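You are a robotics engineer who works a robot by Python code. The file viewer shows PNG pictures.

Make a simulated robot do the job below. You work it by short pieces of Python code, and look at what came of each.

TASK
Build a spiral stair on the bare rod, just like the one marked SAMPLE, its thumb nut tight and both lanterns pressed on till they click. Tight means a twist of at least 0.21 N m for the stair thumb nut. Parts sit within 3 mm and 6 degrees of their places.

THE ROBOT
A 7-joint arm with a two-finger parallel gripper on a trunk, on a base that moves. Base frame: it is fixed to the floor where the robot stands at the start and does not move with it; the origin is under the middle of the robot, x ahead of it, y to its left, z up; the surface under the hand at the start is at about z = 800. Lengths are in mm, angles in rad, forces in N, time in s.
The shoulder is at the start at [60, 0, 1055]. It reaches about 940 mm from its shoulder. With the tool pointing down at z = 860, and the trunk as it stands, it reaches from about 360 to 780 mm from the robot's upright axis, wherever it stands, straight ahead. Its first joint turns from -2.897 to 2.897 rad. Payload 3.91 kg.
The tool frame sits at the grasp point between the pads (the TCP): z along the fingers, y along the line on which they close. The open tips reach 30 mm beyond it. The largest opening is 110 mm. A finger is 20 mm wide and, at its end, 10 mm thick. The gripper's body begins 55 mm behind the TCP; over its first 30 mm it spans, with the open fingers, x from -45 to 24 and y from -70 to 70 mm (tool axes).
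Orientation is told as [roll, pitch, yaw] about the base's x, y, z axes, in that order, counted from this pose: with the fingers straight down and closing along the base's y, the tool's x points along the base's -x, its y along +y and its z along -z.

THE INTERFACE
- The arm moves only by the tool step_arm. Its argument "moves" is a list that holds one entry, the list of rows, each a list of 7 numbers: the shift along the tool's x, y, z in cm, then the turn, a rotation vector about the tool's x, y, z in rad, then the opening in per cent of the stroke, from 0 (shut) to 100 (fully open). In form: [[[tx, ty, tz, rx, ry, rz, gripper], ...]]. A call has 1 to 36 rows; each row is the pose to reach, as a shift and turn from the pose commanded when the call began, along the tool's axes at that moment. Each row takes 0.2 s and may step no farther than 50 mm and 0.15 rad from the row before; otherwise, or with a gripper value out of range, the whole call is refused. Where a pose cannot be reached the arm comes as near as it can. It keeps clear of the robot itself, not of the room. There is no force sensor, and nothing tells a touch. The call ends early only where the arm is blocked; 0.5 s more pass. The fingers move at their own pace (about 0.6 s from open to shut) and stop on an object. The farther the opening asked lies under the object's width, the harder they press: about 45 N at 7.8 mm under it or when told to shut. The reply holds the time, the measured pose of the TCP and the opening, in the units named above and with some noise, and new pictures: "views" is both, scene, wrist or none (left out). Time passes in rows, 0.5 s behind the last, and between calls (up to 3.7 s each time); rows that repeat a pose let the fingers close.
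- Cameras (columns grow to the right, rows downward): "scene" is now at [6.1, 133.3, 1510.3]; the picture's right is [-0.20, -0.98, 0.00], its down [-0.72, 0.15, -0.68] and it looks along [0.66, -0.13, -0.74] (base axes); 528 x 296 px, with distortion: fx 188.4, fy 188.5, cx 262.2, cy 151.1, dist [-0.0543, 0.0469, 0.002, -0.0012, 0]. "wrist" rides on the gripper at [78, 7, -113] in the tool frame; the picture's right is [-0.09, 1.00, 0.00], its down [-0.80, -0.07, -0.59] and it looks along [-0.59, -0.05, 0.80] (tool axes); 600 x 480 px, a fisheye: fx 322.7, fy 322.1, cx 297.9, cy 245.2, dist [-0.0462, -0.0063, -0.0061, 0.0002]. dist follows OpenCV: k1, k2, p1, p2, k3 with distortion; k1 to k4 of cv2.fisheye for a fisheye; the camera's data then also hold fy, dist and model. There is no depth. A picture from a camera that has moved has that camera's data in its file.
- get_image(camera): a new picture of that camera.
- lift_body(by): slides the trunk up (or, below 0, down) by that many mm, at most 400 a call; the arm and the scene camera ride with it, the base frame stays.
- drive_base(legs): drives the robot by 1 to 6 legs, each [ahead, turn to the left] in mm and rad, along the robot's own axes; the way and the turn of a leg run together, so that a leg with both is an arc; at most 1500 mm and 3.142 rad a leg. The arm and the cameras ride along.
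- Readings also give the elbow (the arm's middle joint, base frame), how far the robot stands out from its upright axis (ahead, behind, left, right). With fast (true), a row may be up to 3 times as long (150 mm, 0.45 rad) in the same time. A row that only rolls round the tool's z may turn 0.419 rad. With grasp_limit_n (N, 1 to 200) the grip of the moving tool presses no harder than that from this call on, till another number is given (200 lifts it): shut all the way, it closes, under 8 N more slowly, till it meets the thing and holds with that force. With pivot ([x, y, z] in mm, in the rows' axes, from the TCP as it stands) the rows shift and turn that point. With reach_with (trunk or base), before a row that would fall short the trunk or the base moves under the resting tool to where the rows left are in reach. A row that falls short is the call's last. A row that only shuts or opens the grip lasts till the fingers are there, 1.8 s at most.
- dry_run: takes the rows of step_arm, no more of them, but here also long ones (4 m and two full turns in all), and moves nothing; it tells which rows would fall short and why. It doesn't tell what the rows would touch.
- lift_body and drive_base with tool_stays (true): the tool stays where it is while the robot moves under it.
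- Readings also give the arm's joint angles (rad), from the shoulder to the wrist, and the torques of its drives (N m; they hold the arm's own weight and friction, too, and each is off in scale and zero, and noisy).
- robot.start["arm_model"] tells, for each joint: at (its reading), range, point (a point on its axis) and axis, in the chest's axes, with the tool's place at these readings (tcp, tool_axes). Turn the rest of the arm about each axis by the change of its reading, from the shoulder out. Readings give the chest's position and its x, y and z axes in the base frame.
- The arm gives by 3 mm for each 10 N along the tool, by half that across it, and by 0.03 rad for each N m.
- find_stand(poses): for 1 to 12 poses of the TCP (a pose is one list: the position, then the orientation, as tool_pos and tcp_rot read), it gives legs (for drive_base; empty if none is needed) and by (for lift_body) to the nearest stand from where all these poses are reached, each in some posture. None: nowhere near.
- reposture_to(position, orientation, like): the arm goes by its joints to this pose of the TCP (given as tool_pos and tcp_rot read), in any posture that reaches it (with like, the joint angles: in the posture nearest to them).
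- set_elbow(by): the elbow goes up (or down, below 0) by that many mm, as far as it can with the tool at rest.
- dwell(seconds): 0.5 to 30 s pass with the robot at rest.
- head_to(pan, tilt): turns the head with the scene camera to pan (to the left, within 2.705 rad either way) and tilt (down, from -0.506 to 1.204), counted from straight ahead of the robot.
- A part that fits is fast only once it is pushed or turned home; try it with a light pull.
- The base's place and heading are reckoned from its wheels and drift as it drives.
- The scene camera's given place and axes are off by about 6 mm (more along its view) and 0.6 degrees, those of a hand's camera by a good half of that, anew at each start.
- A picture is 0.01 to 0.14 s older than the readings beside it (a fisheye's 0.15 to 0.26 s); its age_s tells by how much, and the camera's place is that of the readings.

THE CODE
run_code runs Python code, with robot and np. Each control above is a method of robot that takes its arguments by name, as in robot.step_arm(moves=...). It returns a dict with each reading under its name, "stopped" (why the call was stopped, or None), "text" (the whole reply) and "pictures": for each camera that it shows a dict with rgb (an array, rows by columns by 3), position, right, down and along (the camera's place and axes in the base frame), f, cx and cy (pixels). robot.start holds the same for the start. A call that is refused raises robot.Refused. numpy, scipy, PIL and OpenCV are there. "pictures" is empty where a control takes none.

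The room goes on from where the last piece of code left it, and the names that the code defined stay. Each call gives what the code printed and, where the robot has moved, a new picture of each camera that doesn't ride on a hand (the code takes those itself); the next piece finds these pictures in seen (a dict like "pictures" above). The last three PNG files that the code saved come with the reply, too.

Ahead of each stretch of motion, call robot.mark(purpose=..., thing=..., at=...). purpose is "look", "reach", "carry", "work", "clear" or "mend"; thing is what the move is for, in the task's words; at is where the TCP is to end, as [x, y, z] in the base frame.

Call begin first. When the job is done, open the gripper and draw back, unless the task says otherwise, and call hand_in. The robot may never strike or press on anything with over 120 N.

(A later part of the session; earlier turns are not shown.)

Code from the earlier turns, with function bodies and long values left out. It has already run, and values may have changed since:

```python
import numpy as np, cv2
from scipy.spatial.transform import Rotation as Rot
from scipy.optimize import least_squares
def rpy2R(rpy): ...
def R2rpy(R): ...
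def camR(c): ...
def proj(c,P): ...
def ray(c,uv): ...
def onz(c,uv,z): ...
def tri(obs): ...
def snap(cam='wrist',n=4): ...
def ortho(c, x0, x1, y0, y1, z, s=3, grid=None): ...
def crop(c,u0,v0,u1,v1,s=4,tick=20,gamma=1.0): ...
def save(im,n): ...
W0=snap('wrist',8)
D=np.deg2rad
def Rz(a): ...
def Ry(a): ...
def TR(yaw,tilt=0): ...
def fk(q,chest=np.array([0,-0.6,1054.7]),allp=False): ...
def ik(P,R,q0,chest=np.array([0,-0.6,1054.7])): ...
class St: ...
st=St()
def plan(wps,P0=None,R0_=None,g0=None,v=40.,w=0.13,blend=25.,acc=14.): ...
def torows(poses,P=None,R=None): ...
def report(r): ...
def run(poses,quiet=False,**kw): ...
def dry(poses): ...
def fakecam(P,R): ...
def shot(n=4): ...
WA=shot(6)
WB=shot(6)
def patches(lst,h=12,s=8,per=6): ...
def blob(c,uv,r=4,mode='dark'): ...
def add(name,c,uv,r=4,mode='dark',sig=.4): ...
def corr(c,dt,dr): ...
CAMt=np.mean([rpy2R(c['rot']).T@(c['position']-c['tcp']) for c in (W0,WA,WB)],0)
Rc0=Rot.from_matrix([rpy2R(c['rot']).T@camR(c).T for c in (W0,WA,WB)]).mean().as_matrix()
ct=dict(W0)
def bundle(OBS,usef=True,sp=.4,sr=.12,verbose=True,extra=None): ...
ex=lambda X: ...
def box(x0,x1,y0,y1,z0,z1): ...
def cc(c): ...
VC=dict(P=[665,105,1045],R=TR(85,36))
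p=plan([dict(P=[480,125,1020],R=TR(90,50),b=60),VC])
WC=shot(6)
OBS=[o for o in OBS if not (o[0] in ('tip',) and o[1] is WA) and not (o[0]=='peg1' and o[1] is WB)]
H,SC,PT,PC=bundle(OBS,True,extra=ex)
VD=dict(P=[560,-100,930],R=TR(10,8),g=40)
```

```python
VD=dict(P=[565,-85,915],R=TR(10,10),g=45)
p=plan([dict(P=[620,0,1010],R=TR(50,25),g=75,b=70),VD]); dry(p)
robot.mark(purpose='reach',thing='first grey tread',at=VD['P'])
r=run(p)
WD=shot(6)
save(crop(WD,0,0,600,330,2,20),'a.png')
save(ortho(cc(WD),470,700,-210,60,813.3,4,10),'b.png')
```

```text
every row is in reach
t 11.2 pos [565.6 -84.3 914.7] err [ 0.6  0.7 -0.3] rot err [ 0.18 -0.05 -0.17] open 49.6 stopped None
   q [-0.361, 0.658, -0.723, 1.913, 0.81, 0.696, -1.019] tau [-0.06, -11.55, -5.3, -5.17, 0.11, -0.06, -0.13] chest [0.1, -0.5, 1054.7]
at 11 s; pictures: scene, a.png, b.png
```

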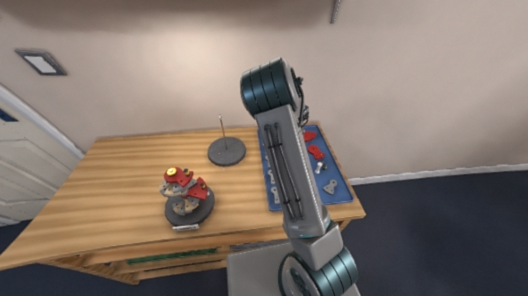

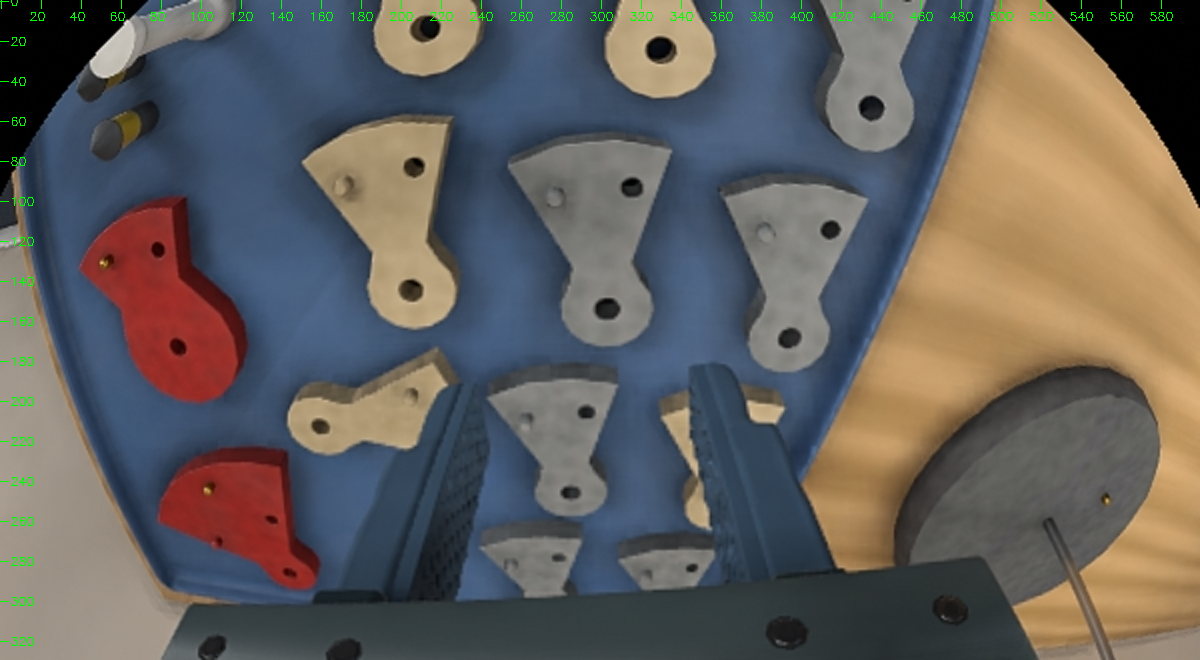

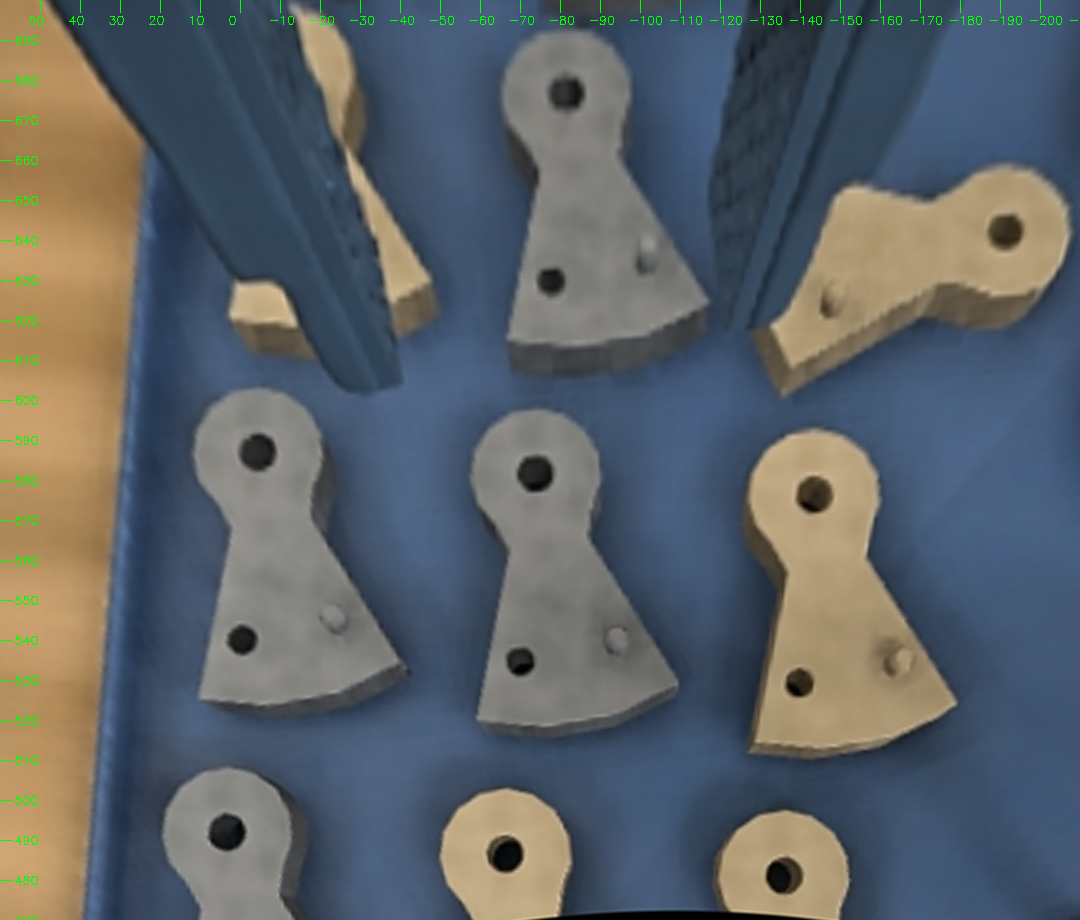

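```python
def ring(c,P,rad,n=24,sr=2.5,pol=1):
    """centre (px) of a level hole rim at about P, from edges along its normals"""
    im=cv2.GaussianBlur(c['rgb'].astype(np.float32),(0,0),.5).sum(2); P=np.array(P,float); a=np.arange(n)*2*np.pi/n; E=np.c_[np.cos(a),np.sin(a),0*a]
    for it in range(5):
        uv=proj(c,P+rad*E); t=proj(c,P+rad*E+.05*np.c_[-E[:,1],E[:,0],0*a])-uv; nn=np.c_[t[:,1],-t[:,0]]; nn/=np.linalg.norm(nn,axis=1,keepdims=True)
        nn*=np.sign(((uv-proj(c,P))*nn).sum(1))[:,None]
        s=np.arange(-sr,sr+.01,.125); q=(uv[:,None]+nn[:,None]*s[None,:,None]).astype(np.float32)
        pr=cv2.remap(im,q[...,0],q[...,1],cv2.INTER_CUBIC); g=np.clip(pol*np.gradient(pr,axis=1),0,None); g=np.clip(g-.5*g.max(1,keepdims=True),0,None)+1e-9
        e=uv+nn*((g*s).sum(1)/g.sum(1))[:,None]
        r=least_squares(lambda x:((proj(c,np.r_[x[:2],P[2]]+x[2]*E)-e)*nn).sum(1),np.r_[P[:2],rad],loss='soft_l1',f_scale=.3); P[:2]=r.x[:2]; rad=r.x[2]
    return proj(c,P),P,rad
TH={'t1':((400,7),(354,10)),'t2':((338,-84),(384,-96)),'t3':((386,-265),(366,-223)),'t4':((494,1),(448,4)),'t5':((489,-68),(443,-65)),'t6':((483,-138),(437,-134)),'t7':((588,-6),(541,-2)),'t8':((583,-75),(536,-71)),'t9':((577,-144),(530,-141)),'t10':((683,-14),(637,-11)),'t11':((677,-83),(631,-79)),'t12':((644,-192),(650,-146)),'t13':((776,-21),(729,-18)),'t14':((772,-90),(726,-87))}
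OBS=[o for o in OBS if not (o[0][0]=='t' and o[0]!='tip' and o[1]['model']=='fisheye')]
vis={id(W0):'t1h t1p t2h t2p t3h t3p t4h t4p t5h t5p t6h t6p t7h t7p t8h t8p t9h t9p t10h t10p t11h t11p t12h t12p t13p t14p',id(WA):'t10h t10p t11h t11p t13h t13p t14h t14p',id(WD):'t4h t5h t6h t7h t7p t8h t8p t9h t9p t11h t11p t12h t13p t14p'}
L=[]
for c in (W0,WA,WD):
    for n in vis[id(c)].split():
        k=0 if n[-1]=='h' else 1
        uv,P,rad=ring(cc(c),[*TH[n[:-1]][k],813.3],(4.5,3.4)[k]); OBS.append((n,c,uv,.3)); L.append((c,uv)); print(n,P[:2].round(1),round(rad,2),end=' | ')
    print()
add('peg1',WD,(552.5,249),None,None,.6); add('rodb',WD,(524,261.7),None,None,.7)
save(patches(L+[(WD,(552.5,249)),(WD,(524,261.7))],h=10,s=6,per=10),'a.png')
def ex(X):
    tn=[n for n in X if n[0]=='t' and n!='tip']; z=np.mean([X[n][2] for n in tn])
    return [(X['tip'][0]-X['rodb'][0])/.3,(X['tip'][1]-X['rodb'][1])/.3,(X['peg1'][2]-X['peg2'][2])/.5]+[(X[n][2]-z)/.1 for n in tn]
H,SC,PT,PC=bundle(OBS,True,extra=ex)
```

```text
t1h [400.7   7. ] 4.26 | t1p [354.1  10.4] 3.2 | t2h [338.4 -83.7] 4.14 | t2p [383.6 -96.5] 3.09 | t3h [ 386.7 -265.1] 4.13 | t3p [ 366.9 -222.4] 3.12 | t4h [ 4.951e+02 -3.000e-01] 4.28 | t4p [448.5   3.2] 3.3 | t5h [490.  -69.2] 4.14 | t5p [442.9 -65.8] 2.62 | t6h [ 484.9 -138.5] 4.13 | t6p [ 438.  -134.7] 2.93 | t7h [589.1  -7.6] 3.94 | t7p [542.5  -3.7] 2.92 | t8h [584.1 -76.4] 4.2 | t8p [537.6 -72.9] 3.27 | t9h [ 579.3 -145.5] 4.18 | t9p [ 532.6 -142. ] 3.25 | t10h [683.7 -14.3] 3.77 | t10p [637.3 -10.9] 3.16 | t11h [678.7 -84.1] 3.93 | t11p [632.2 -79.6] 2.87 | t12h [ 645.1 -192.7] 4.12 | t12p [ 650.  -146.1] 3.48 | t13p [731.3 -18. ] 2.69 | t14p [726.7 -87.6] 2.72 | 
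t10h [682.  -14.1] 4.37 | t10p [635.3 -10.4] 3.21 | t11h [676.7 -82.9] 4.27 | t11p [630.  -79.3] 3.14 | t13h [776.5 -21.2] 4.24 | t13p [729.7 -17.7] 3.32 | t14h [771.1 -90.1] 4.16 | t14p [724.4 -86.8] 3.17 | 
t4h [491.9   3.2] 4.58 | t5h [486.5 -66.3] 4.55 | t6h [ 481.  -136.1] 4.59 | t7h [586.9  -4.5] 4.58 | t7p [539.9  -0.6] 3.58 | t8h [581.5 -73.9] 4.49 | t8p [534.6 -70.1] 3.48 | t9h [ 576.3 -143.7] 4.53 | t9p [ 529.2 -139.9] 3.48 | t11h [676.5 -81.6] 4.32 | t11p [629.6 -77.8] 3.38 | t12h [ 642.1 -191.4] 4.34 | t13p [729.7 -16. ] 3.26 | t14p [724.6 -85.2] 3.4 | 
cost 25.661346313076603 n 102
hand [ 2.92 -0.67  1.16] [-0.1  -0.24  0.12] sd [0.42 0.58 0.78] [0.12 0.13 0.08] fo [ 1.86 -0.58]
scene [ -3.86   3.37 -18.93] [-0.1  -0.25 -0.43]
[[-0.02  0.01 -0.02 -0.   -0.01 -0.02]
 [ 0.42 -0.36  0.07  0.11  0.13  0.02]
 [ 0.07  0.61 -0.49 -0.03 -0.04  0.02]
 [-0.19 -0.04 -0.13  0.02 -0.18  0.05]
 [ 0.06 -0.03  0.25 -0.07  0.02  0.06]
 [-0.41  0.18  0.38 -0.1   0.   -0.17]]
lt1 [414.7 289.6 929.2] [0.7 1.9 1. ]
lt2 [ 392.6  311.6 1050.1] [1.1 2.4 1. ]
nut [ 357.6 -145.9  818.3] [1.1 0.9 4.7]
peg1 [653.5 233.5 823. ] [0.8 1.1 1.1]
peg2 [721.8 133.5 823.1] [0.9 1.  1.2]
rodb [676.8 193.3 821.6] [0.7 0.9 1.3]
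s5 [373.  333.4 881.4] [0.8 2.3 1.7]
s7 [438.1 329.5 905.3] [0.7 1.5 1. ]
s8 [451.1 350.  917.3] [0.7 1.5 1. ]
s9 [453.4 373.  929.7] [0.8 1.7 1. ]
sL [392.7 320.6 893.2] [0.7 1.7 1.1]
sT [ 372.7  331.5 1014.8] [0.9 2.2 0.9]
t10h [679.9 -13.2 815.9] [1.2 0.8 1.1]
t10p [633.7  -9.7 815.9] [1.1 0.7 1.1]
t11h [674.8 -81.9 815.9] [1.2 0.7 1.1]
t11p [628.6 -78.2 815.9] [1.  0.6 1.1]
t12h [ 641.2 -190.   815.9] [1.1 0.8 1.1]
t13p [727.  -17.  815.9] [1.4 0.8 1.1]
t14p [722.1 -85.4 815.9] [1.3 0.8 1.1]
t1h [399.4   7.8 815.9] [0.8 0.8 1.1]
t2h [337.8 -82.2 815.9] [0.8 0.7 1.1]
t3h [ 385.8 -261.7  815.9] [1.  0.9 1.1]
t4h [492.9   0.9 815.9] [0.7 0.7 1.1]
t5h [487.8 -67.4 815.9] [0.7 0.6 1.1]
t6h [ 482.6 -136.   815.9] [0.8 0.6 1.1]
t7h [586.3  -6.4 815.9] [0.9 0.7 1.1]
t7p [540.1  -2.7 815.9] [0.8 0.7 1.1]
t8h [581.2 -74.6 815.9] [0.9 0.6 1.1]
t8p [535.  -71.  815.9] [0.8 0.6 1.1]
t9h [ 576.3 -143.2  815.9] [0.9 0.6 1.1]
t9p [ 530.  -139.6  815.9] [0.8 0.6 1.1]
tip [ 676.8  193.3 1036.8] [0.7 0.9 0.8]
at 11 s; pictures: a.png
```

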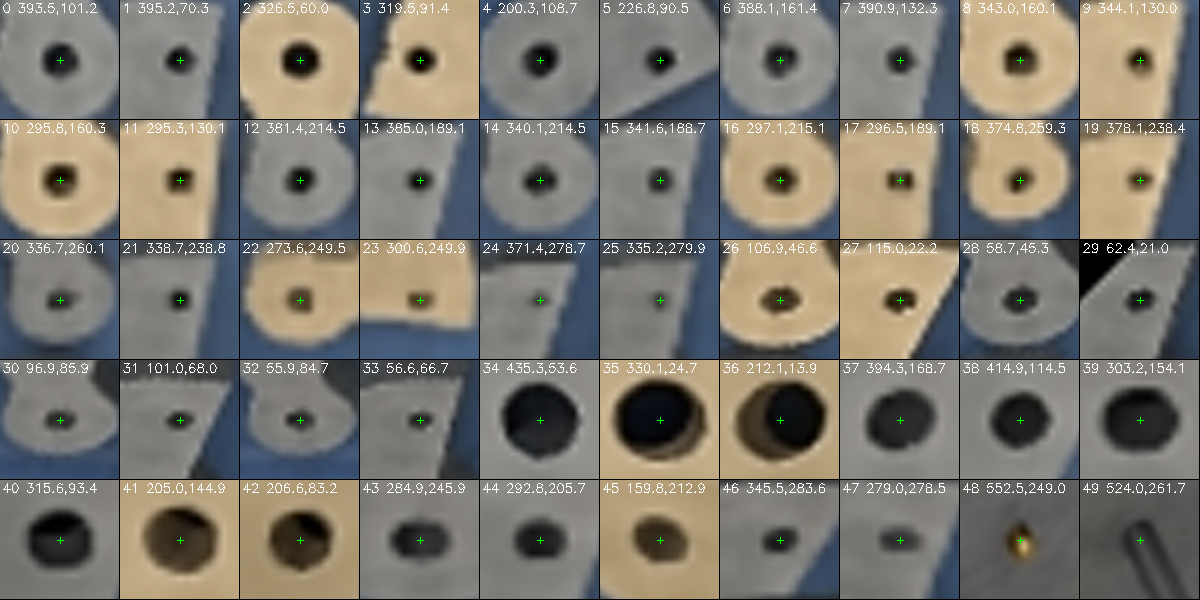

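```python
def cp(c):
    for k,p in PC:
        if k is c: return corr(c,H[:3]+p[:3],H[3:]+p[3:])
    return cc(c)
def tcp_of(c):
    R=camR(c).T@Rc0.T; return c['position']-R@CAMt,R
for c in (W0,WA,WB,WC,WD):
    P,R=tcp_of(c); print((P-c['cmd'][0]).round(2),np.rad2deg(Rot.from_matrix(R@c['cmd'][1].T).as_rotvec()).round(2),'| reading',(c['tcp']-c['cmd'][0]).round(2),np.rad2deg(Rot.from_matrix(rpy2R(c['rot'])@c['cmd'][1].T).as_rotvec()).round(2))
def local(c,P,ang,x0,x1,y0,y1,s=10,grid=10):
    X,Y=np.meshgrid(x0+(np.arange(int((x1-x0)*s))+.5)/s,y1-(np.arange(int((y1-y0)*s))+.5)/s)
    W=np.stack([X,Y,0*X],-1)@Rz(D(ang)).T+P; uv=proj(c,W).astype(np.float32)
    im=cv2.remap(c['rgb'],uv[...,0],uv[...,1],cv2.INTER_CUBIC)
    if grid:
        for x in np.arange(np.ceil(x0/grid)*grid,x1,grid):
            for y in np.arange(np.ceil(y0/grid)*grid,y1,grid): cv2.circle(im,(int((x-x0)*s),int((y1-y)*s)),1,(0,255,0),-1)
            cv2.putText(im,str(int(x)),(int((x-x0)*s)-8,12),0,.4,(0,255,0),1)
        for y in np.arange(np.ceil(y0/grid)*grid,y1,grid): cv2.putText(im,str(int(y)),(2,int((y1-y)*s)+4),0,.4,(0,255,0),1)
    return im
def azi(v): return np.rad2deg(np.arctan2(v[1],v[0]))
ims=[local(cp(WD),PT[t+'h'],azi(PT[t+'p']-PT[t+'h'])+15,-22,72,-32,32,12) for t in ('t8','t9')]
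save(np.vstack(ims),'a.png')
save(np.hstack([ortho(cp(WD),520,800,-340,-200,815.9,4,10),ortho(cp(W0),520,800,-340,-200,815.9,4,10)]),'b.png')
```

```text
[-0.79 -0.67  0.25] [-0.03 -0.02 -0.06] | reading [0.1 0.  0.1] [ 0.11 -0.   -0.06]
[-0.23  0.65 -1.07] [-0.3   0.11 -0.16] | reading [-1.1  0.3 -0.4] [-0.34  0.07 -0.16]
[0.19 1.48 0.42] [-0.09  0.08  0.05] | reading [ 1.1  1.9 -0.8] [-0.08  0.06 -0.06]
[-0.95  1.46 -1.94] [0.35 0.16 0.09] | reading [-0.6  0.7 -0.9] [0.23 0.17 0.1 ]
[ 0.02  1.49 -1.41] [ 0.25  0.06 -0.2 ] | reading [ 0.6  0.7 -0.3] [ 0.18 -0.05 -0.17]
at 11 s; pictures: a.png, b.png
```

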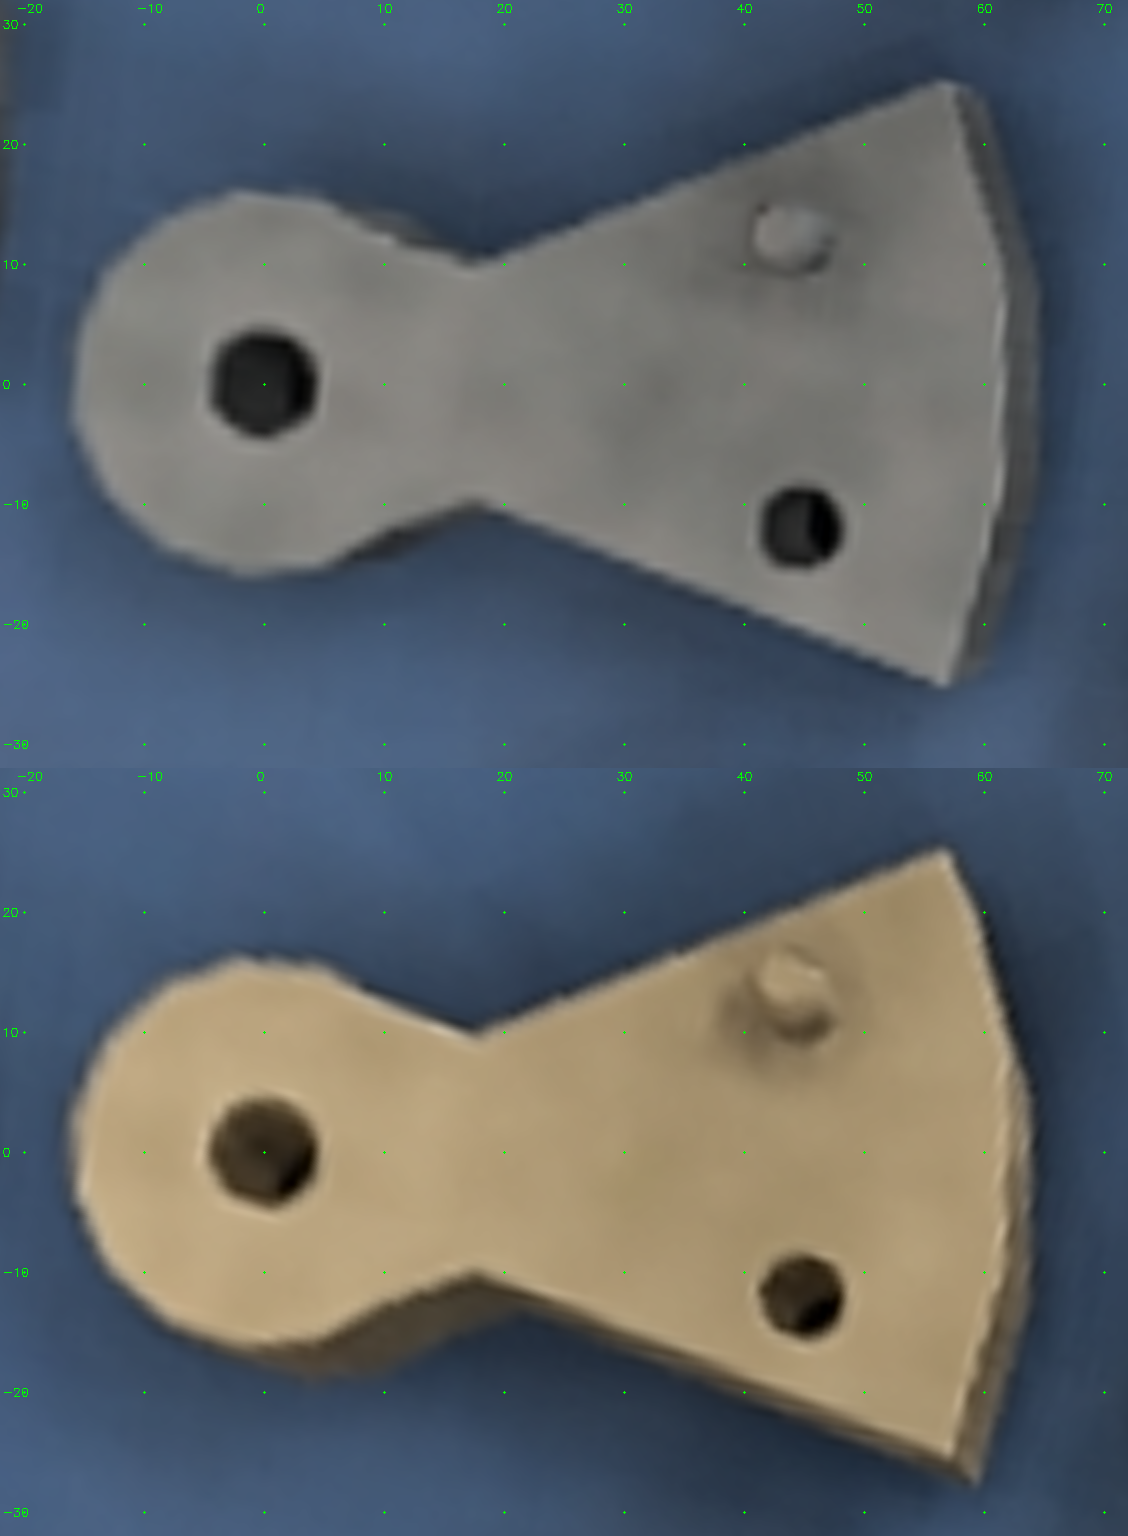

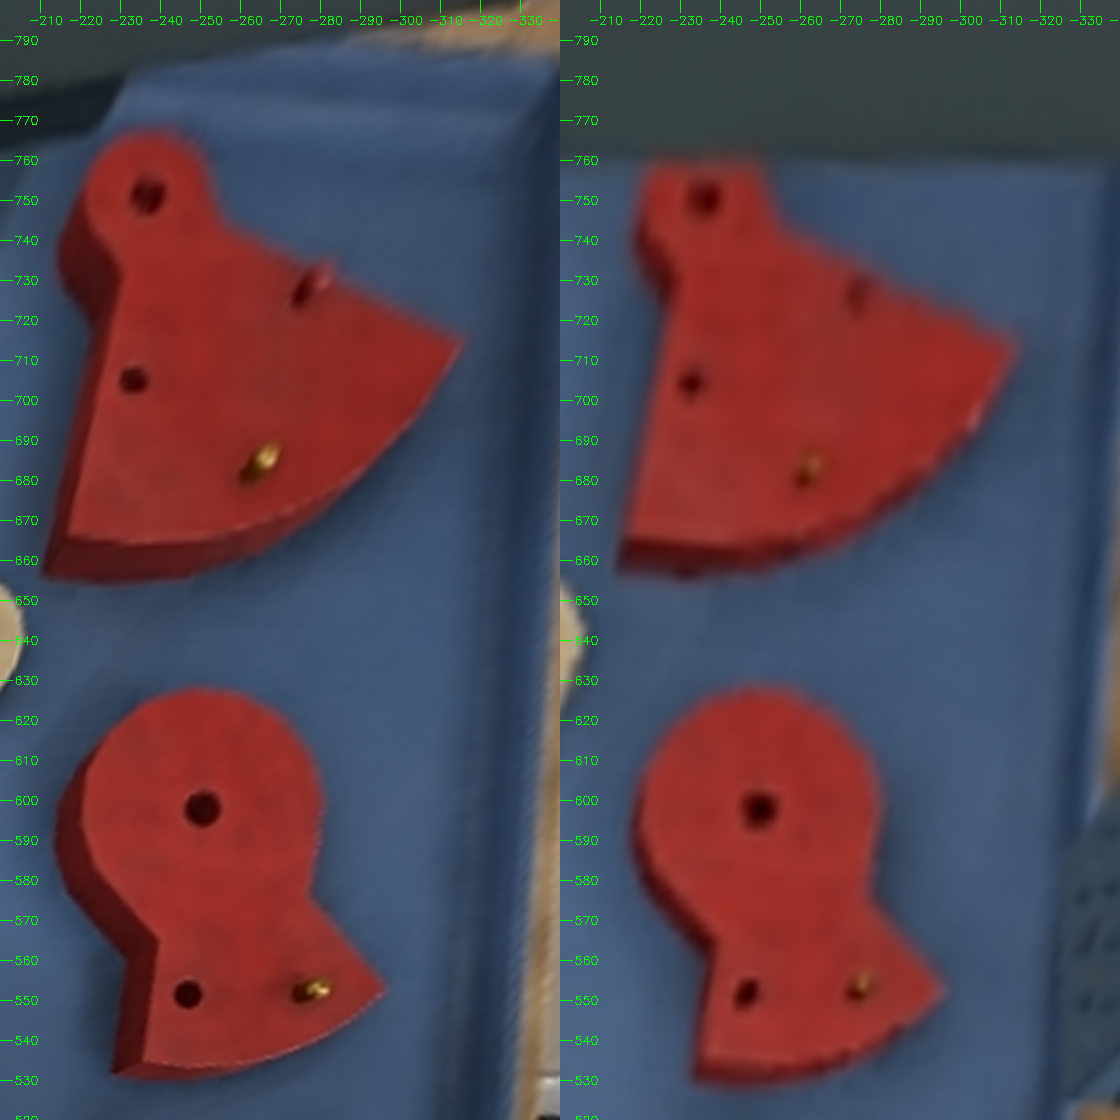

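```python
for i in range(4):
    r=robot.dwell(seconds=0.5); c=robot.get_image(camera='wrist')['pictures']['wrist']
    P,R=tcp_of(c); uv,_,_=ring(cp(WD)|{'rgb':c['rgb']},PT['t8h'],4.5)
    print(r['t'],r['tool_pos'],r['tcp_rot'],r['opening'],'cam',P.round(2),R2rpy(R).round(4),uv.round(2),r['joint angles'],r['joint torques'])
```

```text
11.7 [565.8, -84.2, 914.9] [0.002, -0.176, 0.173] 49.6 cam [565.16 -83.32 913.84] [ 0.0044 -0.1746  0.1712] [304.47 154.67] [-0.363, 0.658, -0.723, 1.913, 0.81, 0.698, -1.019] [-0.2, -11.89, -5.77, -4.69, 0.1, -0.03, -0.04]
12.2 [565.8, -84.1, 915.0] [0.002, -0.176, 0.173] 49.6 cam [565.16 -83.3  913.94] [ 0.0044 -0.1747  0.1713] [304.32 154.48] [-0.363, 0.656, -0.723, 1.913, 0.81, 0.698, -1.019] [-0.25, -11.65, -5.6, -4.8, 0.07, -0.04, -0.08]
12.7 [565.8, -84.1, 914.9] [0.002, -0.176, 0.173] 49.6 cam [565.15 -83.3  913.94] [ 0.0044 -0.1746  0.1713] [304.42 154.53] [-0.363, 0.656, -0.723, 1.913, 0.81, 0.698, -1.019] [-0.08, -11.53, -5.66, -4.96, 0.07, -0.03, -0.04]
13.2 [565.8, -84.2, 914.9] [0.002, -0.176, 0.173] 49.6 cam [565.15 -83.3  913.84] [ 0.0044 -0.1746  0.1713] [304.42 154.56] [-0.363, 0.656, -0.723, 1.913, 0.81, 0.698, -1.019] [-0.32, -11.58, -5.63, -4.79, 0.09, -0.03, -0.09]
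at 13 s; pictures: scene
```

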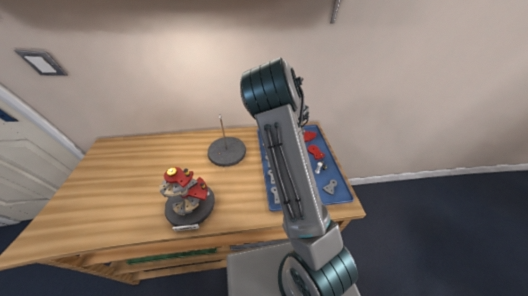

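```python
st.last=r
WD2=shot(8)
A=[];b=[];A2=[];b2=[]
for c in (W0,WA,WB,WC,WD,WD2):
    R=rpy2R(c['rot']); A.append(np.c_[R,np.eye(3)]); b.append(c['position']-c['tcp'])
    b2.append(Rot.from_matrix(camR(c).T@Rc0.T@R.T).as_rotvec())
A=np.vstack(A);b=np.concatenate(b);x=np.linalg.lstsq(A,b,rcond=None)[0];print(x.round(2),(b-A@x).reshape(-1,3).round(2))
b2=np.rad2deg(np.concatenate(b2));x2=np.linalg.lstsq(A,b2,rcond=None)[0];print(x2.round(3),(b2-A@x2).reshape(-1,3).round(3))
```

```text
[  79.77    8.34 -111.45    0.26   -0.68    1.6 ] [[-0.39 -0.61  0.53]
 [ 0.36 -0.34 -0.34]
 [ 0.05 -1.01  1.4 ]
 [ 0.22  0.71 -0.83]
 [-0.07  0.58 -0.39]
 [-0.17  0.67 -0.38]]
[ 0.048  0.04   0.099  0.064 -0.001  0.102] [[-0.159 -0.058 -0.006]
 [-0.039 -0.026  0.004]
 [-0.037 -0.031  0.102]
 [ 0.102 -0.032 -0.006]
 [ 0.037  0.081 -0.026]
 [ 0.095  0.066 -0.068]]
at 13 s; pictures: none, as the robot has not moved
```

```python
OBS=[o for o in OBS if o[1] is not WD]
for n in vis[id(WD)].split():
    k=0 if n[-1]=='h' else 1
    P0=PT[n] if n in PT else [*TH[n[:-1]][k],815.9]
    uv,P,rad=ring(cp(WD)|{'rgb':WD2['rgb']},P0,(4.5,3.4)[k]); OBS.append((n,WD2,uv,.3))
d=np.mean([blob(WD2,(552.5,249),3,'brass')-blob(WD,(552.5,249),3,'brass')],0); print(d)
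add('peg1',WD2,np.array((552.5,249))+d,None,None,.6); add('rodb',WD2,np.array((524,261.7))+d,None,None,.7)
def fromtcp(c):
    if c['model']!='fisheye': return c
    d=dict(c); R=rpy2R(c['rot']); d['position']=c['tcp']+R@CAMt; d['right'],d['down'],d['along']=(R@Rc0).T; return d
mp={}
OB2=[(o[0],mp.setdefault(id(o[1]),fromtcp(o[1])),o[2],o[3]) for o in OBS]
import io,contextlib
for O in (OB2,OBS):
    f=io.StringIO()
    with contextlib.redirect_stdout(f): H,SC,PT,PC=bundle(O,True,extra=ex)
    print('\n'.join(l for i,l in enumerate(f.getvalue().splitlines()) if i<9 or l[:3] in ('tip','t8h','peg','rod')))
```

```text
[0.82833906 0.08351308]
cost 22.385171403914857 n 102
hand [ 3.06 -1.25  2.69] [-0.14 -0.28  0.07] sd [0.42 0.56 0.75] [0.12 0.13 0.08] fo [ 1.47 -0.04]
scene [ -3.49   3.05 -16.2 ] [-0.06 -0.31 -0.54]
[[-0.01  0.01 -0.02 -0.   -0.01 -0.02]
 [ 0.21 -0.21 -0.07  0.04  0.11 -0.06]
 [-0.06  0.37 -0.16 -0.01 -0.03 -0.03]
 [-0.1   0.13 -0.2  -0.02 -0.16  0.02]
 [ 0.05 -0.05  0.27 -0.06  0.03  0.04]
 [-0.16 -0.06  0.32  0.01 -0.01  0.  ]]
peg1 [654.2 233.7 822.8] [0.8 1.1 1.1]
peg2 [722.7 133.7 823. ] [0.9 0.9 1.2]
rodb [677.4 193.5 821.7] [0.7 0.9 1.3]
t8h [581.8 -74.3 817.1] [0.9 0.6 1.1]
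tip [ 677.2  193.5 1036.8] [0.7 0.9 0.8]
cost 27.248077572656406 n 102
hand [ 2.82 -0.74  1.85] [-0.11 -0.21  0.11] sd [0.43 0.59 0.81] [0.12 0.13 0.08] fo [ 1.6  -0.63]
scene [ -3.88   3.16 -18.01] [-0.1  -0.29 -0.47]
[[-0.02  0.01 -0.02 -0.   -0.01 -0.02]
 [ 0.54 -0.31  0.09  0.07  0.2   0.  ]
 [ 0.13  0.69 -0.54 -0.02 -0.    0.02]
 [-0.22 -0.04 -0.14  0.02 -0.21  0.04]
 [ 0.08  0.03  0.25 -0.1   0.03  0.05]
 [-0.58  0.08  0.45 -0.06 -0.07 -0.12]]
peg1 [653.5 234.  823.3] [0.8 1.1 1.1]
peg2 [721.8 134.2 823.4] [0.9 1.  1.2]
rodb [676.8 193.9 821.9] [0.7 0.9 1.3]
t8h [581.6 -73.9 816.3] [0.9 0.6 1.2]
tip [ 676.8  193.8 1036.8] [0.7 0.9 0.8]
at 13 s; pictures: none, as the robot has not moved
```

```python
OBS=OB2; H,SC,PT,PC=bundle(OBS,True,extra=ex,verbose=False)
def wc(c): return corr(fromtcp(c),H[:3],H[3:])
def tc(c):
    d=corr(ct,H[:3],H[3:]); d['rgb']=c['rgb']; return d
def pol(r,a): return np.array([r*np.cos(D(a)),r*np.sin(D(a))])
def mkshape(kind,Rh=15.9,nx=17.3,ny=10.0,Ro=62.,ao=24.,rh=4.55,rp=3.5,rq=46.):
    ha=15
    if kind=='L': Ro=88.; ao=38.5; ha=30; nx,ny=13.0,13.0
    if kind=='T': Rh=30.; Ro=64.; ao=28.5; nx,ny=31.5,19.5
    d=np.hypot(nx,ny); a0=np.rad2deg(np.arctan2(ny,nx)+np.arccos(min(Rh/d,1)))
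    P=[pol(Ro,a) for a in np.linspace(-ao,ao,13)]+[[nx,ny]]+[pol(Rh,a) for a in np.linspace(a0,360-a0,37)]+[[nx,-ny]]
    return dict(kind=kind,poly=np.array(P),holes=[(np.zeros(2),rh),(pol(rq,-ha),rp)],peg=pol(rq,ha),Rh=Rh,corners=[0,12],ha=ha)
SH={k:mkshape(k) for k in 'GLT'}
from matplotlib.path import Path as MPath
def samples(sh,step=1.5):
    P=sh['poly']; out=[]
    for a,b in zip(P,np.roll(P,-1,0)):
        L=np.linalg.norm(b-a); t=(b-a)/L; n=max(1,int(round(L/step)))
        for f in (np.arange(n)+.5)/n:
            p=a+f*(b-a)
            if L>6 and min(f,1-f)*L<1.2: continue
            out.append([*p,12,*t,0,t[1],-t[0],0,0]); out.append([*p,0,*t,0,t[1],-t[0],0,1])
    for i in sh['corners']:
        for z in np.arange(1.5,11,1.): out.append([*P[i],z,0,0,1,0,0,0,2])
    for c,r in sh['holes']:
        for a in np.arange(0,360,15):
            e=pol(1,a); out.append([*(c+r*e),12,-e[1],e[0],0,*(-e),0,3])
    return np.array(out,float)
def inprism(sh,Q,m=0.):
    ok=(Q[...,2]>m)&(Q[...,2]<12-m); o=np.zeros(Q.shape[:-1],bool)
    if ok.any(): o[ok]=MPath(sh['poly']).contains_points(Q[ok][:,:2])
    for pg,hh in ((sh['peg'],7.5),): o|=(np.hypot(Q[...,0]-pg[0],Q[...,1]-pg[1])<3.8)&(Q[...,2]>=12)&(Q[...,2]<12+hh)
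    return o
def infingers(Qt,op):
    y=np.abs(Qt[...,1])-op/2; z=Qt[...,2]; th=np.where(z>8,13,20)
    return ((np.abs(Qt[...,0])<11.2)&(y>.6)&(y<th+1.5)&(z<31))|((z<-53)&(Qt[...,0]<27)&(Qt[...,0]>-46)&(np.abs(Qt[...,1])<72))
def linimg(c): return cv2.GaussianBlur(((c['rgb'].astype(np.float32)/255)**LG),(0,0),.4)
LG=1.6
def visible(cam,sh,S,T,occ):
    P,R=T; o=R.T@(cam['position']-P); d=o-S[:,:3]; d/=np.linalg.norm(d,axis=1,keepdims=True)
    ts=np.r_[np.arange(.4,30,.5),np.arange(30,125,1.)]; Q=S[:,None,:3]+d[:,None]*ts[None,:,None]
    v=~inprism(sh,Q,.02).any(1); face=(S[:,6:9]*d).sum(1)
    v&=~((S[:,9]==1)&(face<.05))
    W=Q@R.T+P
    for f in occ: v&=~f(W).any(1)
    uv=proj(cam,S[:,:3]@R.T+P); v&=(uv[:,0]>4)&(uv[:,0]<595)&(uv[:,1]>4)&(uv[:,1]<475)&(np.hypot(uv[:,0]-298,uv[:,1]-245)<322)
    return v
def edges(cam,im,W,Tn,sr):
    uv=proj(cam,W); t=proj(cam,W+.05*Tn)-uv; nn=np.c_[t[:,1],-t[:,0]]; nn/=np.linalg.norm(nn,axis=1,keepdims=True)+1e-12; tt=np.c_[-nn[:,1],nn[:,0]]
    s=np.arange(-sr-1.5,sr+1.51,.25); pr=0
    for k in (-1,0,1):
        q=(uv[:,None]+nn[:,None]*s[None,:,None]+k*.8*tt[:,None]).astype(np.float32); pr=pr+cv2.remap(im,q[...,0],q[...,1],cv2.INTER_CUBIC)/3
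    g=np.linalg.norm(np.gradient(pr,axis=1),axis=2)*4
    ge=g/(pr.mean(2)+.05)**.4
    pk=(ge>=np.roll(ge,1,1))&(ge>=np.roll(ge,-1,1))&(np.abs(s)<=sr)
    scv=np.where(pk,np.minimum(ge,.25)*np.exp(-.5*(s/(.6*sr))**2),0); i=scv.argmax(1); ar=np.arange(len(i)); gm=g[ar,i]
    w=np.clip(g-.55*gm[:,None],0,None)*(np.abs(s[None]-s[i][:,None])<=1.3); off=(w*s).sum(1)/(w.sum(1)+1e-9)
    wt=np.clip((ge[ar,i]-.012)/.05,0,1)*(scv[ar,i]>0)
    return uv+nn*off[:,None],nn,wt
def fitpose(cam,sh,T,sig,occ=(),srs=(6,4,2.5,1.5,1.5),draw=None,types=(0,1,2,3)):
    """sig: prior sd of x,y,z (mm), rx,ry,rz (deg), in the part's axes"""
    P0,R0_=T; S0_=samples(sh); S0_=S0_[np.isin(S0_[:,9],types)]; im=linimg(cam); sig=np.array(sig,float); x=np.zeros(6)
    def TT(x): return P0+R0_@x[:3],R0_@Rot.from_rotvec(D(x[3:])).as_matrix()
    for sr in srs:
        P,R=TT(x); S=S0_[visible(cam,sh,S0_,(P,R),occ)]
        # drop top/bottom pairs too near each other to tell apart
        W=S[:,:3]@R.T+P; e,nn,wt=edges(cam,im,W,S[:,3:6]@R.T,sr)
        o=R.T@(cam['position']-P); face=(S[:,6:9]*(o-S[:,:3])).sum(1)>0
        gap=np.abs(((proj(cam,W+R[:,2]*np.where(S[:,9]==1,12,-12)[:,None])-proj(cam,W))*nn).sum(1))
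        wt=wt*~((S[:,9]<2)&face&(gap<3.5))
        def f(x):
            P,R=TT(x); return np.r_[((proj(cam,S[:,:3]@R.T+P)-e)*nn).sum(1)*wt/.5,x/sig]
        s=least_squares(f,x,loss='cauchy',f_scale=max(.8,sr/2.5)); x=s.x
    P,R=TT(x); res=((proj(cam,S[:,:3]@R.T+P)-e)*nn).sum(1); ok=wt>.3
    sd=np.sqrt(np.diag(np.linalg.inv(s.jac.T@s.jac)))
    info=dict(x=x,sd=sd,mad=np.median(np.abs(res[ok])),n=int(ok.sum()),inl=float((np.abs(res[ok])<.7).mean()),uv=proj(cam,S[:,:3]@R.T+P),ok=ok&(np.abs(res)<.7),S=S,e=e,nn=nn,wt=wt)
    return (P,R),info
def overlay(c,infos,box=None,s=4,extra=()):
    if box is None:
        uv=np.vstack([i['uv'] for i in infos]); box=(max(0,int(uv[:,0].min()-25)),max(0,int(uv[:,1].min()-25)),min(600,int(uv[:,0].max()+25)),min(480,int(uv[:,1].max()+25)))
    im=crop(c,*box,s,20)
    for i in infos:
        for p,k in zip(i['uv'],i['ok']): cv2.circle(im,tuple(((p-box[:2]+.5)*s).astype(int)),1,(0,255,0) if k else (255,0,255),-1)
    for p in extra: cv2.circle(im,tuple(((np.array(p)-box[:2]+.5)*s).astype(int)),1,(0,255,255),-1)
    return im
def fingocc(c):
    R=rpy2R(c['rot']); return lambda W: infingers((W-c['tcp'])@R,c['open'])
def pstr(T):
    P,R=T; return 'P %s axis %.2f up %s'%(P.round(2),azi(R[:,0]),np.rad2deg(R[:2,2]).round(2))
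ZF=805.0
TRAY={}
for t,(h,p_) in TH.items():
    o=[o for o in OBS if o[0]==t+'h']; o2=[o for o in OBS if o[0]==t+'p']
    ph=np.mean([onz(corr(k[1],H[:3],H[3:]),k[2],ZF+12) for k in o if k[1]['model']=='fisheye'],0); pp=np.mean([onz(corr(k[1],H[:3],H[3:]),k[2],ZF+12) for k in o2],0)
    TRAY[t]=(np.r_[ph[:2],ZF],Rz(D(azi(pp-ph)+15))); print(t,pstr(TRAY[t]),np.linalg.norm(pp-ph).round(2))
infos=[]
for t in ('t7','t8','t9','t11'):
    T,i=fitpose(wc(WD2),SH['G'],TRAY[t],[3,3,3,.01,.01,3],[fingocc(WD2)],srs=(3,2,1.5,1.5)); infos.append(i); print(t,pstr(T),i['sd'].round(2),i['mad'],i['inl'])
save(overlay(WD2,infos,s=4),'a.png')
```

```text
Traceback (most recent call last):
  File "code21", line 15, in <module>
    from matplotlib.path import Path as MPath
ModuleNotFoundError: No module named 'matplotlib'
at 13 s; pictures: none, as the robot has not moved
```

```python
def samples(sh,step=1.5):
    P=sh['poly']; out=[]
    for a,b in zip(P,np.roll(P,-1,0)):
        L=np.linalg.norm(b-a); t=(b-a)/L; n=max(1,int(round(L/step)))
        for f in (np.arange(n)+.5)/n:
            p=a+f*(b-a)
            if L>6 and min(f,1-f)*L<1.2: continue
            out.append([*p,12,*t,0,t[1],-t[0],0,0]); out.append([*p,0,*t,0,t[1],-t[0],0,1])
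    for i in sh['corners']:
        for z in np.arange(1.5,11,1.): out.append([*P[i],z,0,0,1,0,0,0,2])
    for c,r in sh['holes']:
        for a in np.arange(0,360,15):
            e=pol(1,a); out.append([*(c+r*e),12,-e[1],e[0],0,*(-e),0,3])
    return np.array(out,float)
def inprism(sh,Q,m=0.):
    if 'mask' not in sh:
        M=np.zeros((2000,2000),np.uint8); cv2.fillPoly(M,[np.round((sh['poly']+100)*10).astype(np.int32)],1); sh['mask']=cv2.erode(M,np.ones((3,3),np.uint8))>0
    ix=np.clip(np.round((Q[...,:2]+100)*10).astype(int),0,1999)
    o=sh['mask'][ix[...,1],ix[...,0]]&(Q[...,2]>m)&(Q[...,2]<12-m)
    pg=sh['peg']; o|=(np.hypot(Q[...,0]-pg[0],Q[...,1]-pg[1])<3.8)&(Q[...,2]>=12)&(Q[...,2]<19.5)
    return o
def infingers(Qt,op):
    y=np.abs(Qt[...,1])-op/2; z=Qt[...,2]; th=np.where(z>8,13,20)
    return ((np.abs(Qt[...,0])<11.2)&(y>.6)&(y<th+1.5)&(z<31))|((z<-53)&(Qt[...,0]<27)&(Qt[...,0]>-46)&(np.abs(Qt[...,1])<72))
def linimg(c): return cv2.GaussianBlur(((c['rgb'].astype(np.float32)/255)**LG),(0,0),.4)
LG=1.6
def visible(cam,sh,S,T,occ):
    P,R=T; o=R.T@(cam['position']-P); d=o-S[:,:3]; d/=np.linalg.norm(d,axis=1,keepdims=True)
    ts=np.r_[np.arange(.4,30,.5),np.arange(30,200,1.)]; Q=S[:,None,:3]+d[:,None]*ts[None,:,None]
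    v=~inprism(sh,Q,.02).any(1); face=(S[:,6:9]*d).sum(1)
    v&=~((S[:,9]==1)&(face<.05))
    W=Q@R.T+P; near=ts[None]<np.linalg.norm(o-S[:,:3],axis=1)[:,None]-5
    for f in occ: v&=~(f(W)&near).any(1)
    uv=proj(cam,S[:,:3]@R.T+P); v&=(uv[:,0]>4)&(uv[:,0]<595)&(uv[:,1]>4)&(uv[:,1]<298-(uv[:,0]-150)*.055)&(np.hypot(uv[:,0]-298,uv[:,1]-245)<322)
    return v
def edges(cam,im,W,Tn,sr):
    uv=proj(cam,W); t=proj(cam,W+.05*Tn)-uv; nn=np.c_[t[:,1],-t[:,0]]; nn/=np.linalg.norm(nn,axis=1,keepdims=True)+1e-12; tt=np.c_[-nn[:,1],nn[:,0]]
    s=np.arange(-sr-1.5,sr+1.51,.25); pr=0
    for k in (-1,0,1):
        q=(uv[:,None]+nn[:,None]*s[None,:,None]+k*.8*tt[:,None]).astype(np.float32); pr=pr+cv2.remap(im,q[...,0],q[...,1],cv2.INTER_CUBIC)/3
    g=np.linalg.norm(np.gradient(pr,axis=1),axis=2)*4
    ge=g/(np.clip(pr.mean(2),0,None)+.05)**.4
    pk=(ge>=np.roll(ge,1,1))&(ge>=np.roll(ge,-1,1))&(np.abs(s)<=sr)
    scv=np.where(pk,np.minimum(ge,.25)*np.exp(-.5*(s/(.6*sr))**2),0); i=scv.argmax(1); ar=np.arange(len(i)); gm=g[ar,i]
    w=np.clip(g-.55*gm[:,None],0,None)*(np.abs(s[None]-s[i][:,None])<=1.3); off=(w*s).sum(1)/(w.sum(1)+1e-9)
    wt=np.clip((ge[ar,i]-.012)/.05,0,1)*(scv[ar,i]>0)
    return uv+nn*off[:,None],nn,wt
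def fitpose(cam,sh,T,sig,occ=(),srs=(6,4,2.5,1.5,1.5),types=(0,1,2,3)):
    """sig: prior sd of x,y,z (mm), rx,ry,rz (deg), in the part's axes"""
    P0,R0_=T; S0_=samples(sh); S0_=S0_[np.isin(S0_[:,9],types)]; im=linimg(cam); sig=np.array(sig,float); x=np.zeros(6)
    def TT(x): return P0+R0_@x[:3],R0_@Rot.from_rotvec(D(x[3:])).as_matrix()
    for sr in srs:
        P,R=TT(x); S=S0_[visible(cam,sh,S0_,(P,R),occ)]
        W=S[:,:3]@R.T+P; e,nn,wt=edges(cam,im,W,S[:,3:6]@R.T,sr)
        o=R.T@(cam['position']-P); face=(S[:,6:9]*(o-S[:,:3])).sum(1)>0
        gap=np.abs(((proj(cam,W+R[:,2]*np.where(S[:,9]==1,12,-12)[:,None])-proj(cam,W))*nn).sum(1))
        wt=wt*~((S[:,9]<2)&face&(gap<3.5))
        def f(x):
            P,R=TT(x); return np.r_[((proj(cam,S[:,:3]@R.T+P)-e)*nn).sum(1)*wt/.5]
        k=max(.8,sr/2.5)
        s=least_squares(lambda x:np.r_[(lambda r:np.sign(r)*k*np.sqrt(np.log1p((r/k)**2)))(f(x)),x/sig],x); x=s.x
    P,R=TT(x); res=((proj(cam,S[:,:3]@R.T+P)-e)*nn).sum(1); ok=wt>.3
    sd=np.sqrt(np.diag(np.linalg.inv(s.jac.T@s.jac)))
    info=dict(x=x,sd=sd,mad=round(float(np.median(np.abs(res[ok]))),2),n=int(ok.sum()),inl=round(float((np.abs(res[ok])<.7).mean()),2),uv=proj(cam,S[:,:3]@R.T+P),ok=ok&(np.abs(res)<.7),S=S,e=e,nn=nn,wt=wt)
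    return (P,R),info
def overlay(c,infos,box=None,s=4,extra=()):
    if box is None:
        uv=np.vstack([i['uv'] for i in infos]); box=(max(0,int(uv[:,0].min()-25)),max(0,int(uv[:,1].min()-25)),min(600,int(uv[:,0].max()+25)),min(480,int(uv[:,1].max()+25)))
    im=crop(c,*box,s,20)
    for i in infos:
        for p,k in zip(i['uv'],i['ok']): cv2.circle(im,tuple(((p-box[:2]+.5)*s).astype(int)),1,(0,255,0) if k else (255,0,255),-1)
    for p in extra: cv2.circle(im,tuple(((np.array(p)-box[:2]+.5)*s).astype(int)),1,(0,255,255),-1)
    return im
def fingocc(c):
    R=rpy2R(c['rot']); return lambda W: infingers((W-c['tcp'])@R,c['open'])
def pstr(T):
    P,R=T; return 'P %s axis %.2f up %s'%(P.round(2),azi(R[:,0])%360,np.rad2deg(R[:2,2]).round(2))
ZF=805.0
TRAY={}
for t,(h,p_) in TH.items():
    o=[o for o in OBS if o[0]==t+'h']; o2=[o for o in OBS if o[0]==t+'p']
    ph=np.mean([onz(corr(k[1],H[:3],H[3:]),k[2],ZF+12) for k in o if k[1]['model']=='fisheye'],0); pp=np.mean([onz(corr(k[1],H[:3],H[3:]),k[2],ZF+12) for k in o2],0)
    TRAY[t]=(np.r_[ph[:2],ZF],Rz(D(azi(pp-ph)+15))); print(t,pstr(TRAY[t]),np.linalg.norm(pp-ph).round(2))
infos=[]
for t in ('t7','t8','t9','t11'):
    T,i=fitpose(wc(WD2),SH['G'],TRAY[t],[3,3,3,.01,.01,3],[fingocc(WD2)],srs=(3,2,1.5,1.5)); infos.append(i); print(t,pstr(T),i['sd'].round(2),i['mad'],i['inl'])
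save(overlay(WD2,infos,s=4),'a.png')
```

```text
t1 P [401.51   6.72 805.  ] axis 190.88 up [0. 0.] 46.11
t2 P [340.09 -82.85 805.  ] axis 359.18 up [ 0. -0.] 46.28
t3 P [ 387.71 -261.52  805.  ] axis 129.95 up [0. 0.] 46.35
t4 P [4.9414e+02 2.8000e-01 8.0500e+02] axis 191.62 up [0. 0.] 45.57
t5 P [489.06 -67.75 805.  ] axis 191.75 up [0. 0.] 46.04
t6 P [ 484.02 -136.13  805.  ] axis 191.22 up [0. 0.] 45.8
t7 P [587.02  -6.78 805.  ] axis 190.49 up [0. 0.] 46.19
t8 P [582.14 -74.81 805.  ] axis 190.71 up [0. 0.] 46.15
t9 P [ 577.23 -143.07  805.  ] axis 190.64 up [0. 0.] 46.19
t10 P [680.08 -13.4  805.  ] axis 190.74 up [0. 0.] 46.11
t11 P [675.1  -81.62 805.  ] axis 190.29 up [0. 0.] 46.26
t12 P [ 642.2  -189.57  805.  ] axis 98.71 up [0. 0.] 45.69
t13 P [772.89 -19.64 805.  ] axis 191.55 up [0. 0.] 45.82
t14 P [767.65 -87.73 805.  ] axis 191.83 up [0. 0.] 45.4
t7 P [587.42  -5.39 803.49] axis 190.79 up [-0.  0.] [0.14 0.12 0.28 0.01 0.01 0.11] 0.24 0.89
t8 P [582.39 -74.02 803.66] axis 190.75 up [-0. -0.] [0.1  0.07 0.23 0.01 0.01 0.1 ] 0.23 0.96
t9 P [ 577.1  -142.62  804.53] axis 190.65 up [-0. -0.] [0.11 0.12 0.29 0.01 0.01 0.11] 0.22 0.86
t11 P [675.98 -81.28 804.11] axis 190.55 up [-0.  0.] [0.26 0.1  0.31 0.01 0.01 0.13] 0.23 0.97
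at 13 s; pictures: a.png
```

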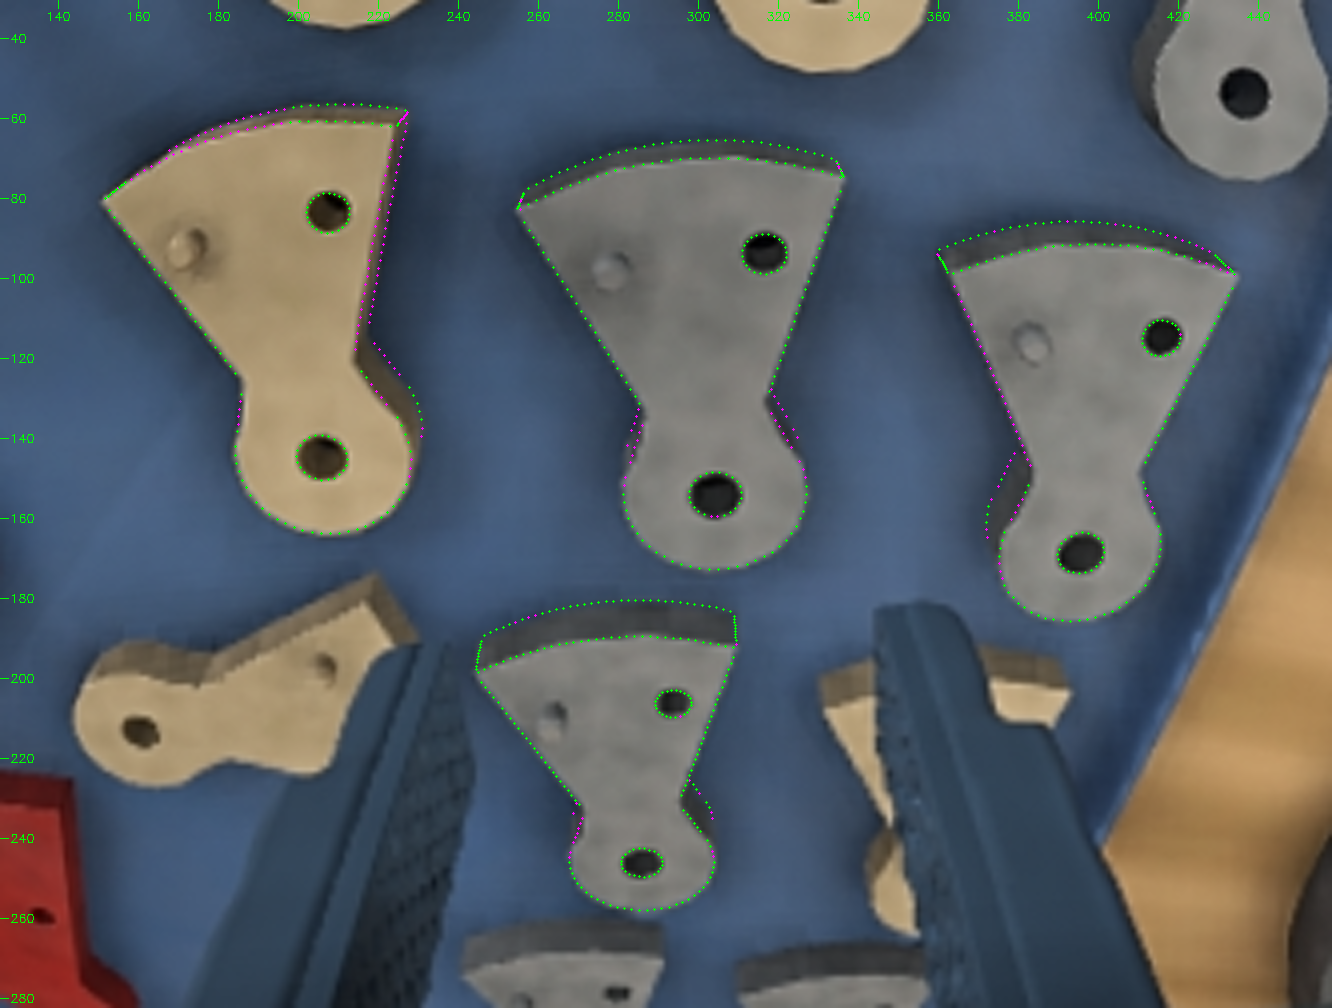

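```python
TILT=40.
def gpose(hub,yaw,tilt=TILT,a=1.5,b=2.,up=0.):
    R=TR(yaw,tilt); f=np.r_[pol(1,yaw),0]
    return np.array(hub)-a*f+[0,0,b+up]-R@np.array([10,0,30.]),R
def hold(p,n=2): return p+[p[-1]]*n
def fk_chest(): return np.array(st.last['chest position'])
hub=np.array([582.3,-74.3,804.3]); P,R=gpose(hub,10.7,up=18)
p=hold(plan([dict(P=P,R=R,g=40)],v=30)); dry(p)
robot.mark(purpose='reach',thing='first grey tread',at=P.tolist())
run(p); WE=shot(4)
infos=[]
T,i=fitpose(wc(WE),SH['G'],(hub,TRAY['t8'][1]),[3,3,3,.2,.2,3],[fingocc(WE)]); infos.append(i); print(pstr(T),i['sd'].round(2),i['mad'],i['inl']); Tpre=T
save(overlay(WE,infos,box=(170,40,430,300),s=4),'a.png'); save(crop(WE,0,0,600,330,2,20),'b.png')
```

```text
every row is in reach
t 15.2 pos [569.3 -76.1 854.7] err [-0.1  0.6  1. ] rot err [ 0.11 -0.09  0.03] open 43.7 stopped None
   q [-0.063, 0.681, -0.375, 2.215, 2.286, 0.611, -2.559] tau [-0.35, -11.98, -2.94, -3.59, 0.09, 0.77, -0.03] chest [0.1, -0.5, 1054.7]
P [582.96 -72.95 804.6 ] axis 190.53 up [-0.11  0.12] [0.17 0.06 0.09 0.13 0.08 0.08] 0.31 0.8
at 15 s; pictures: scene, a.png, b.png
```

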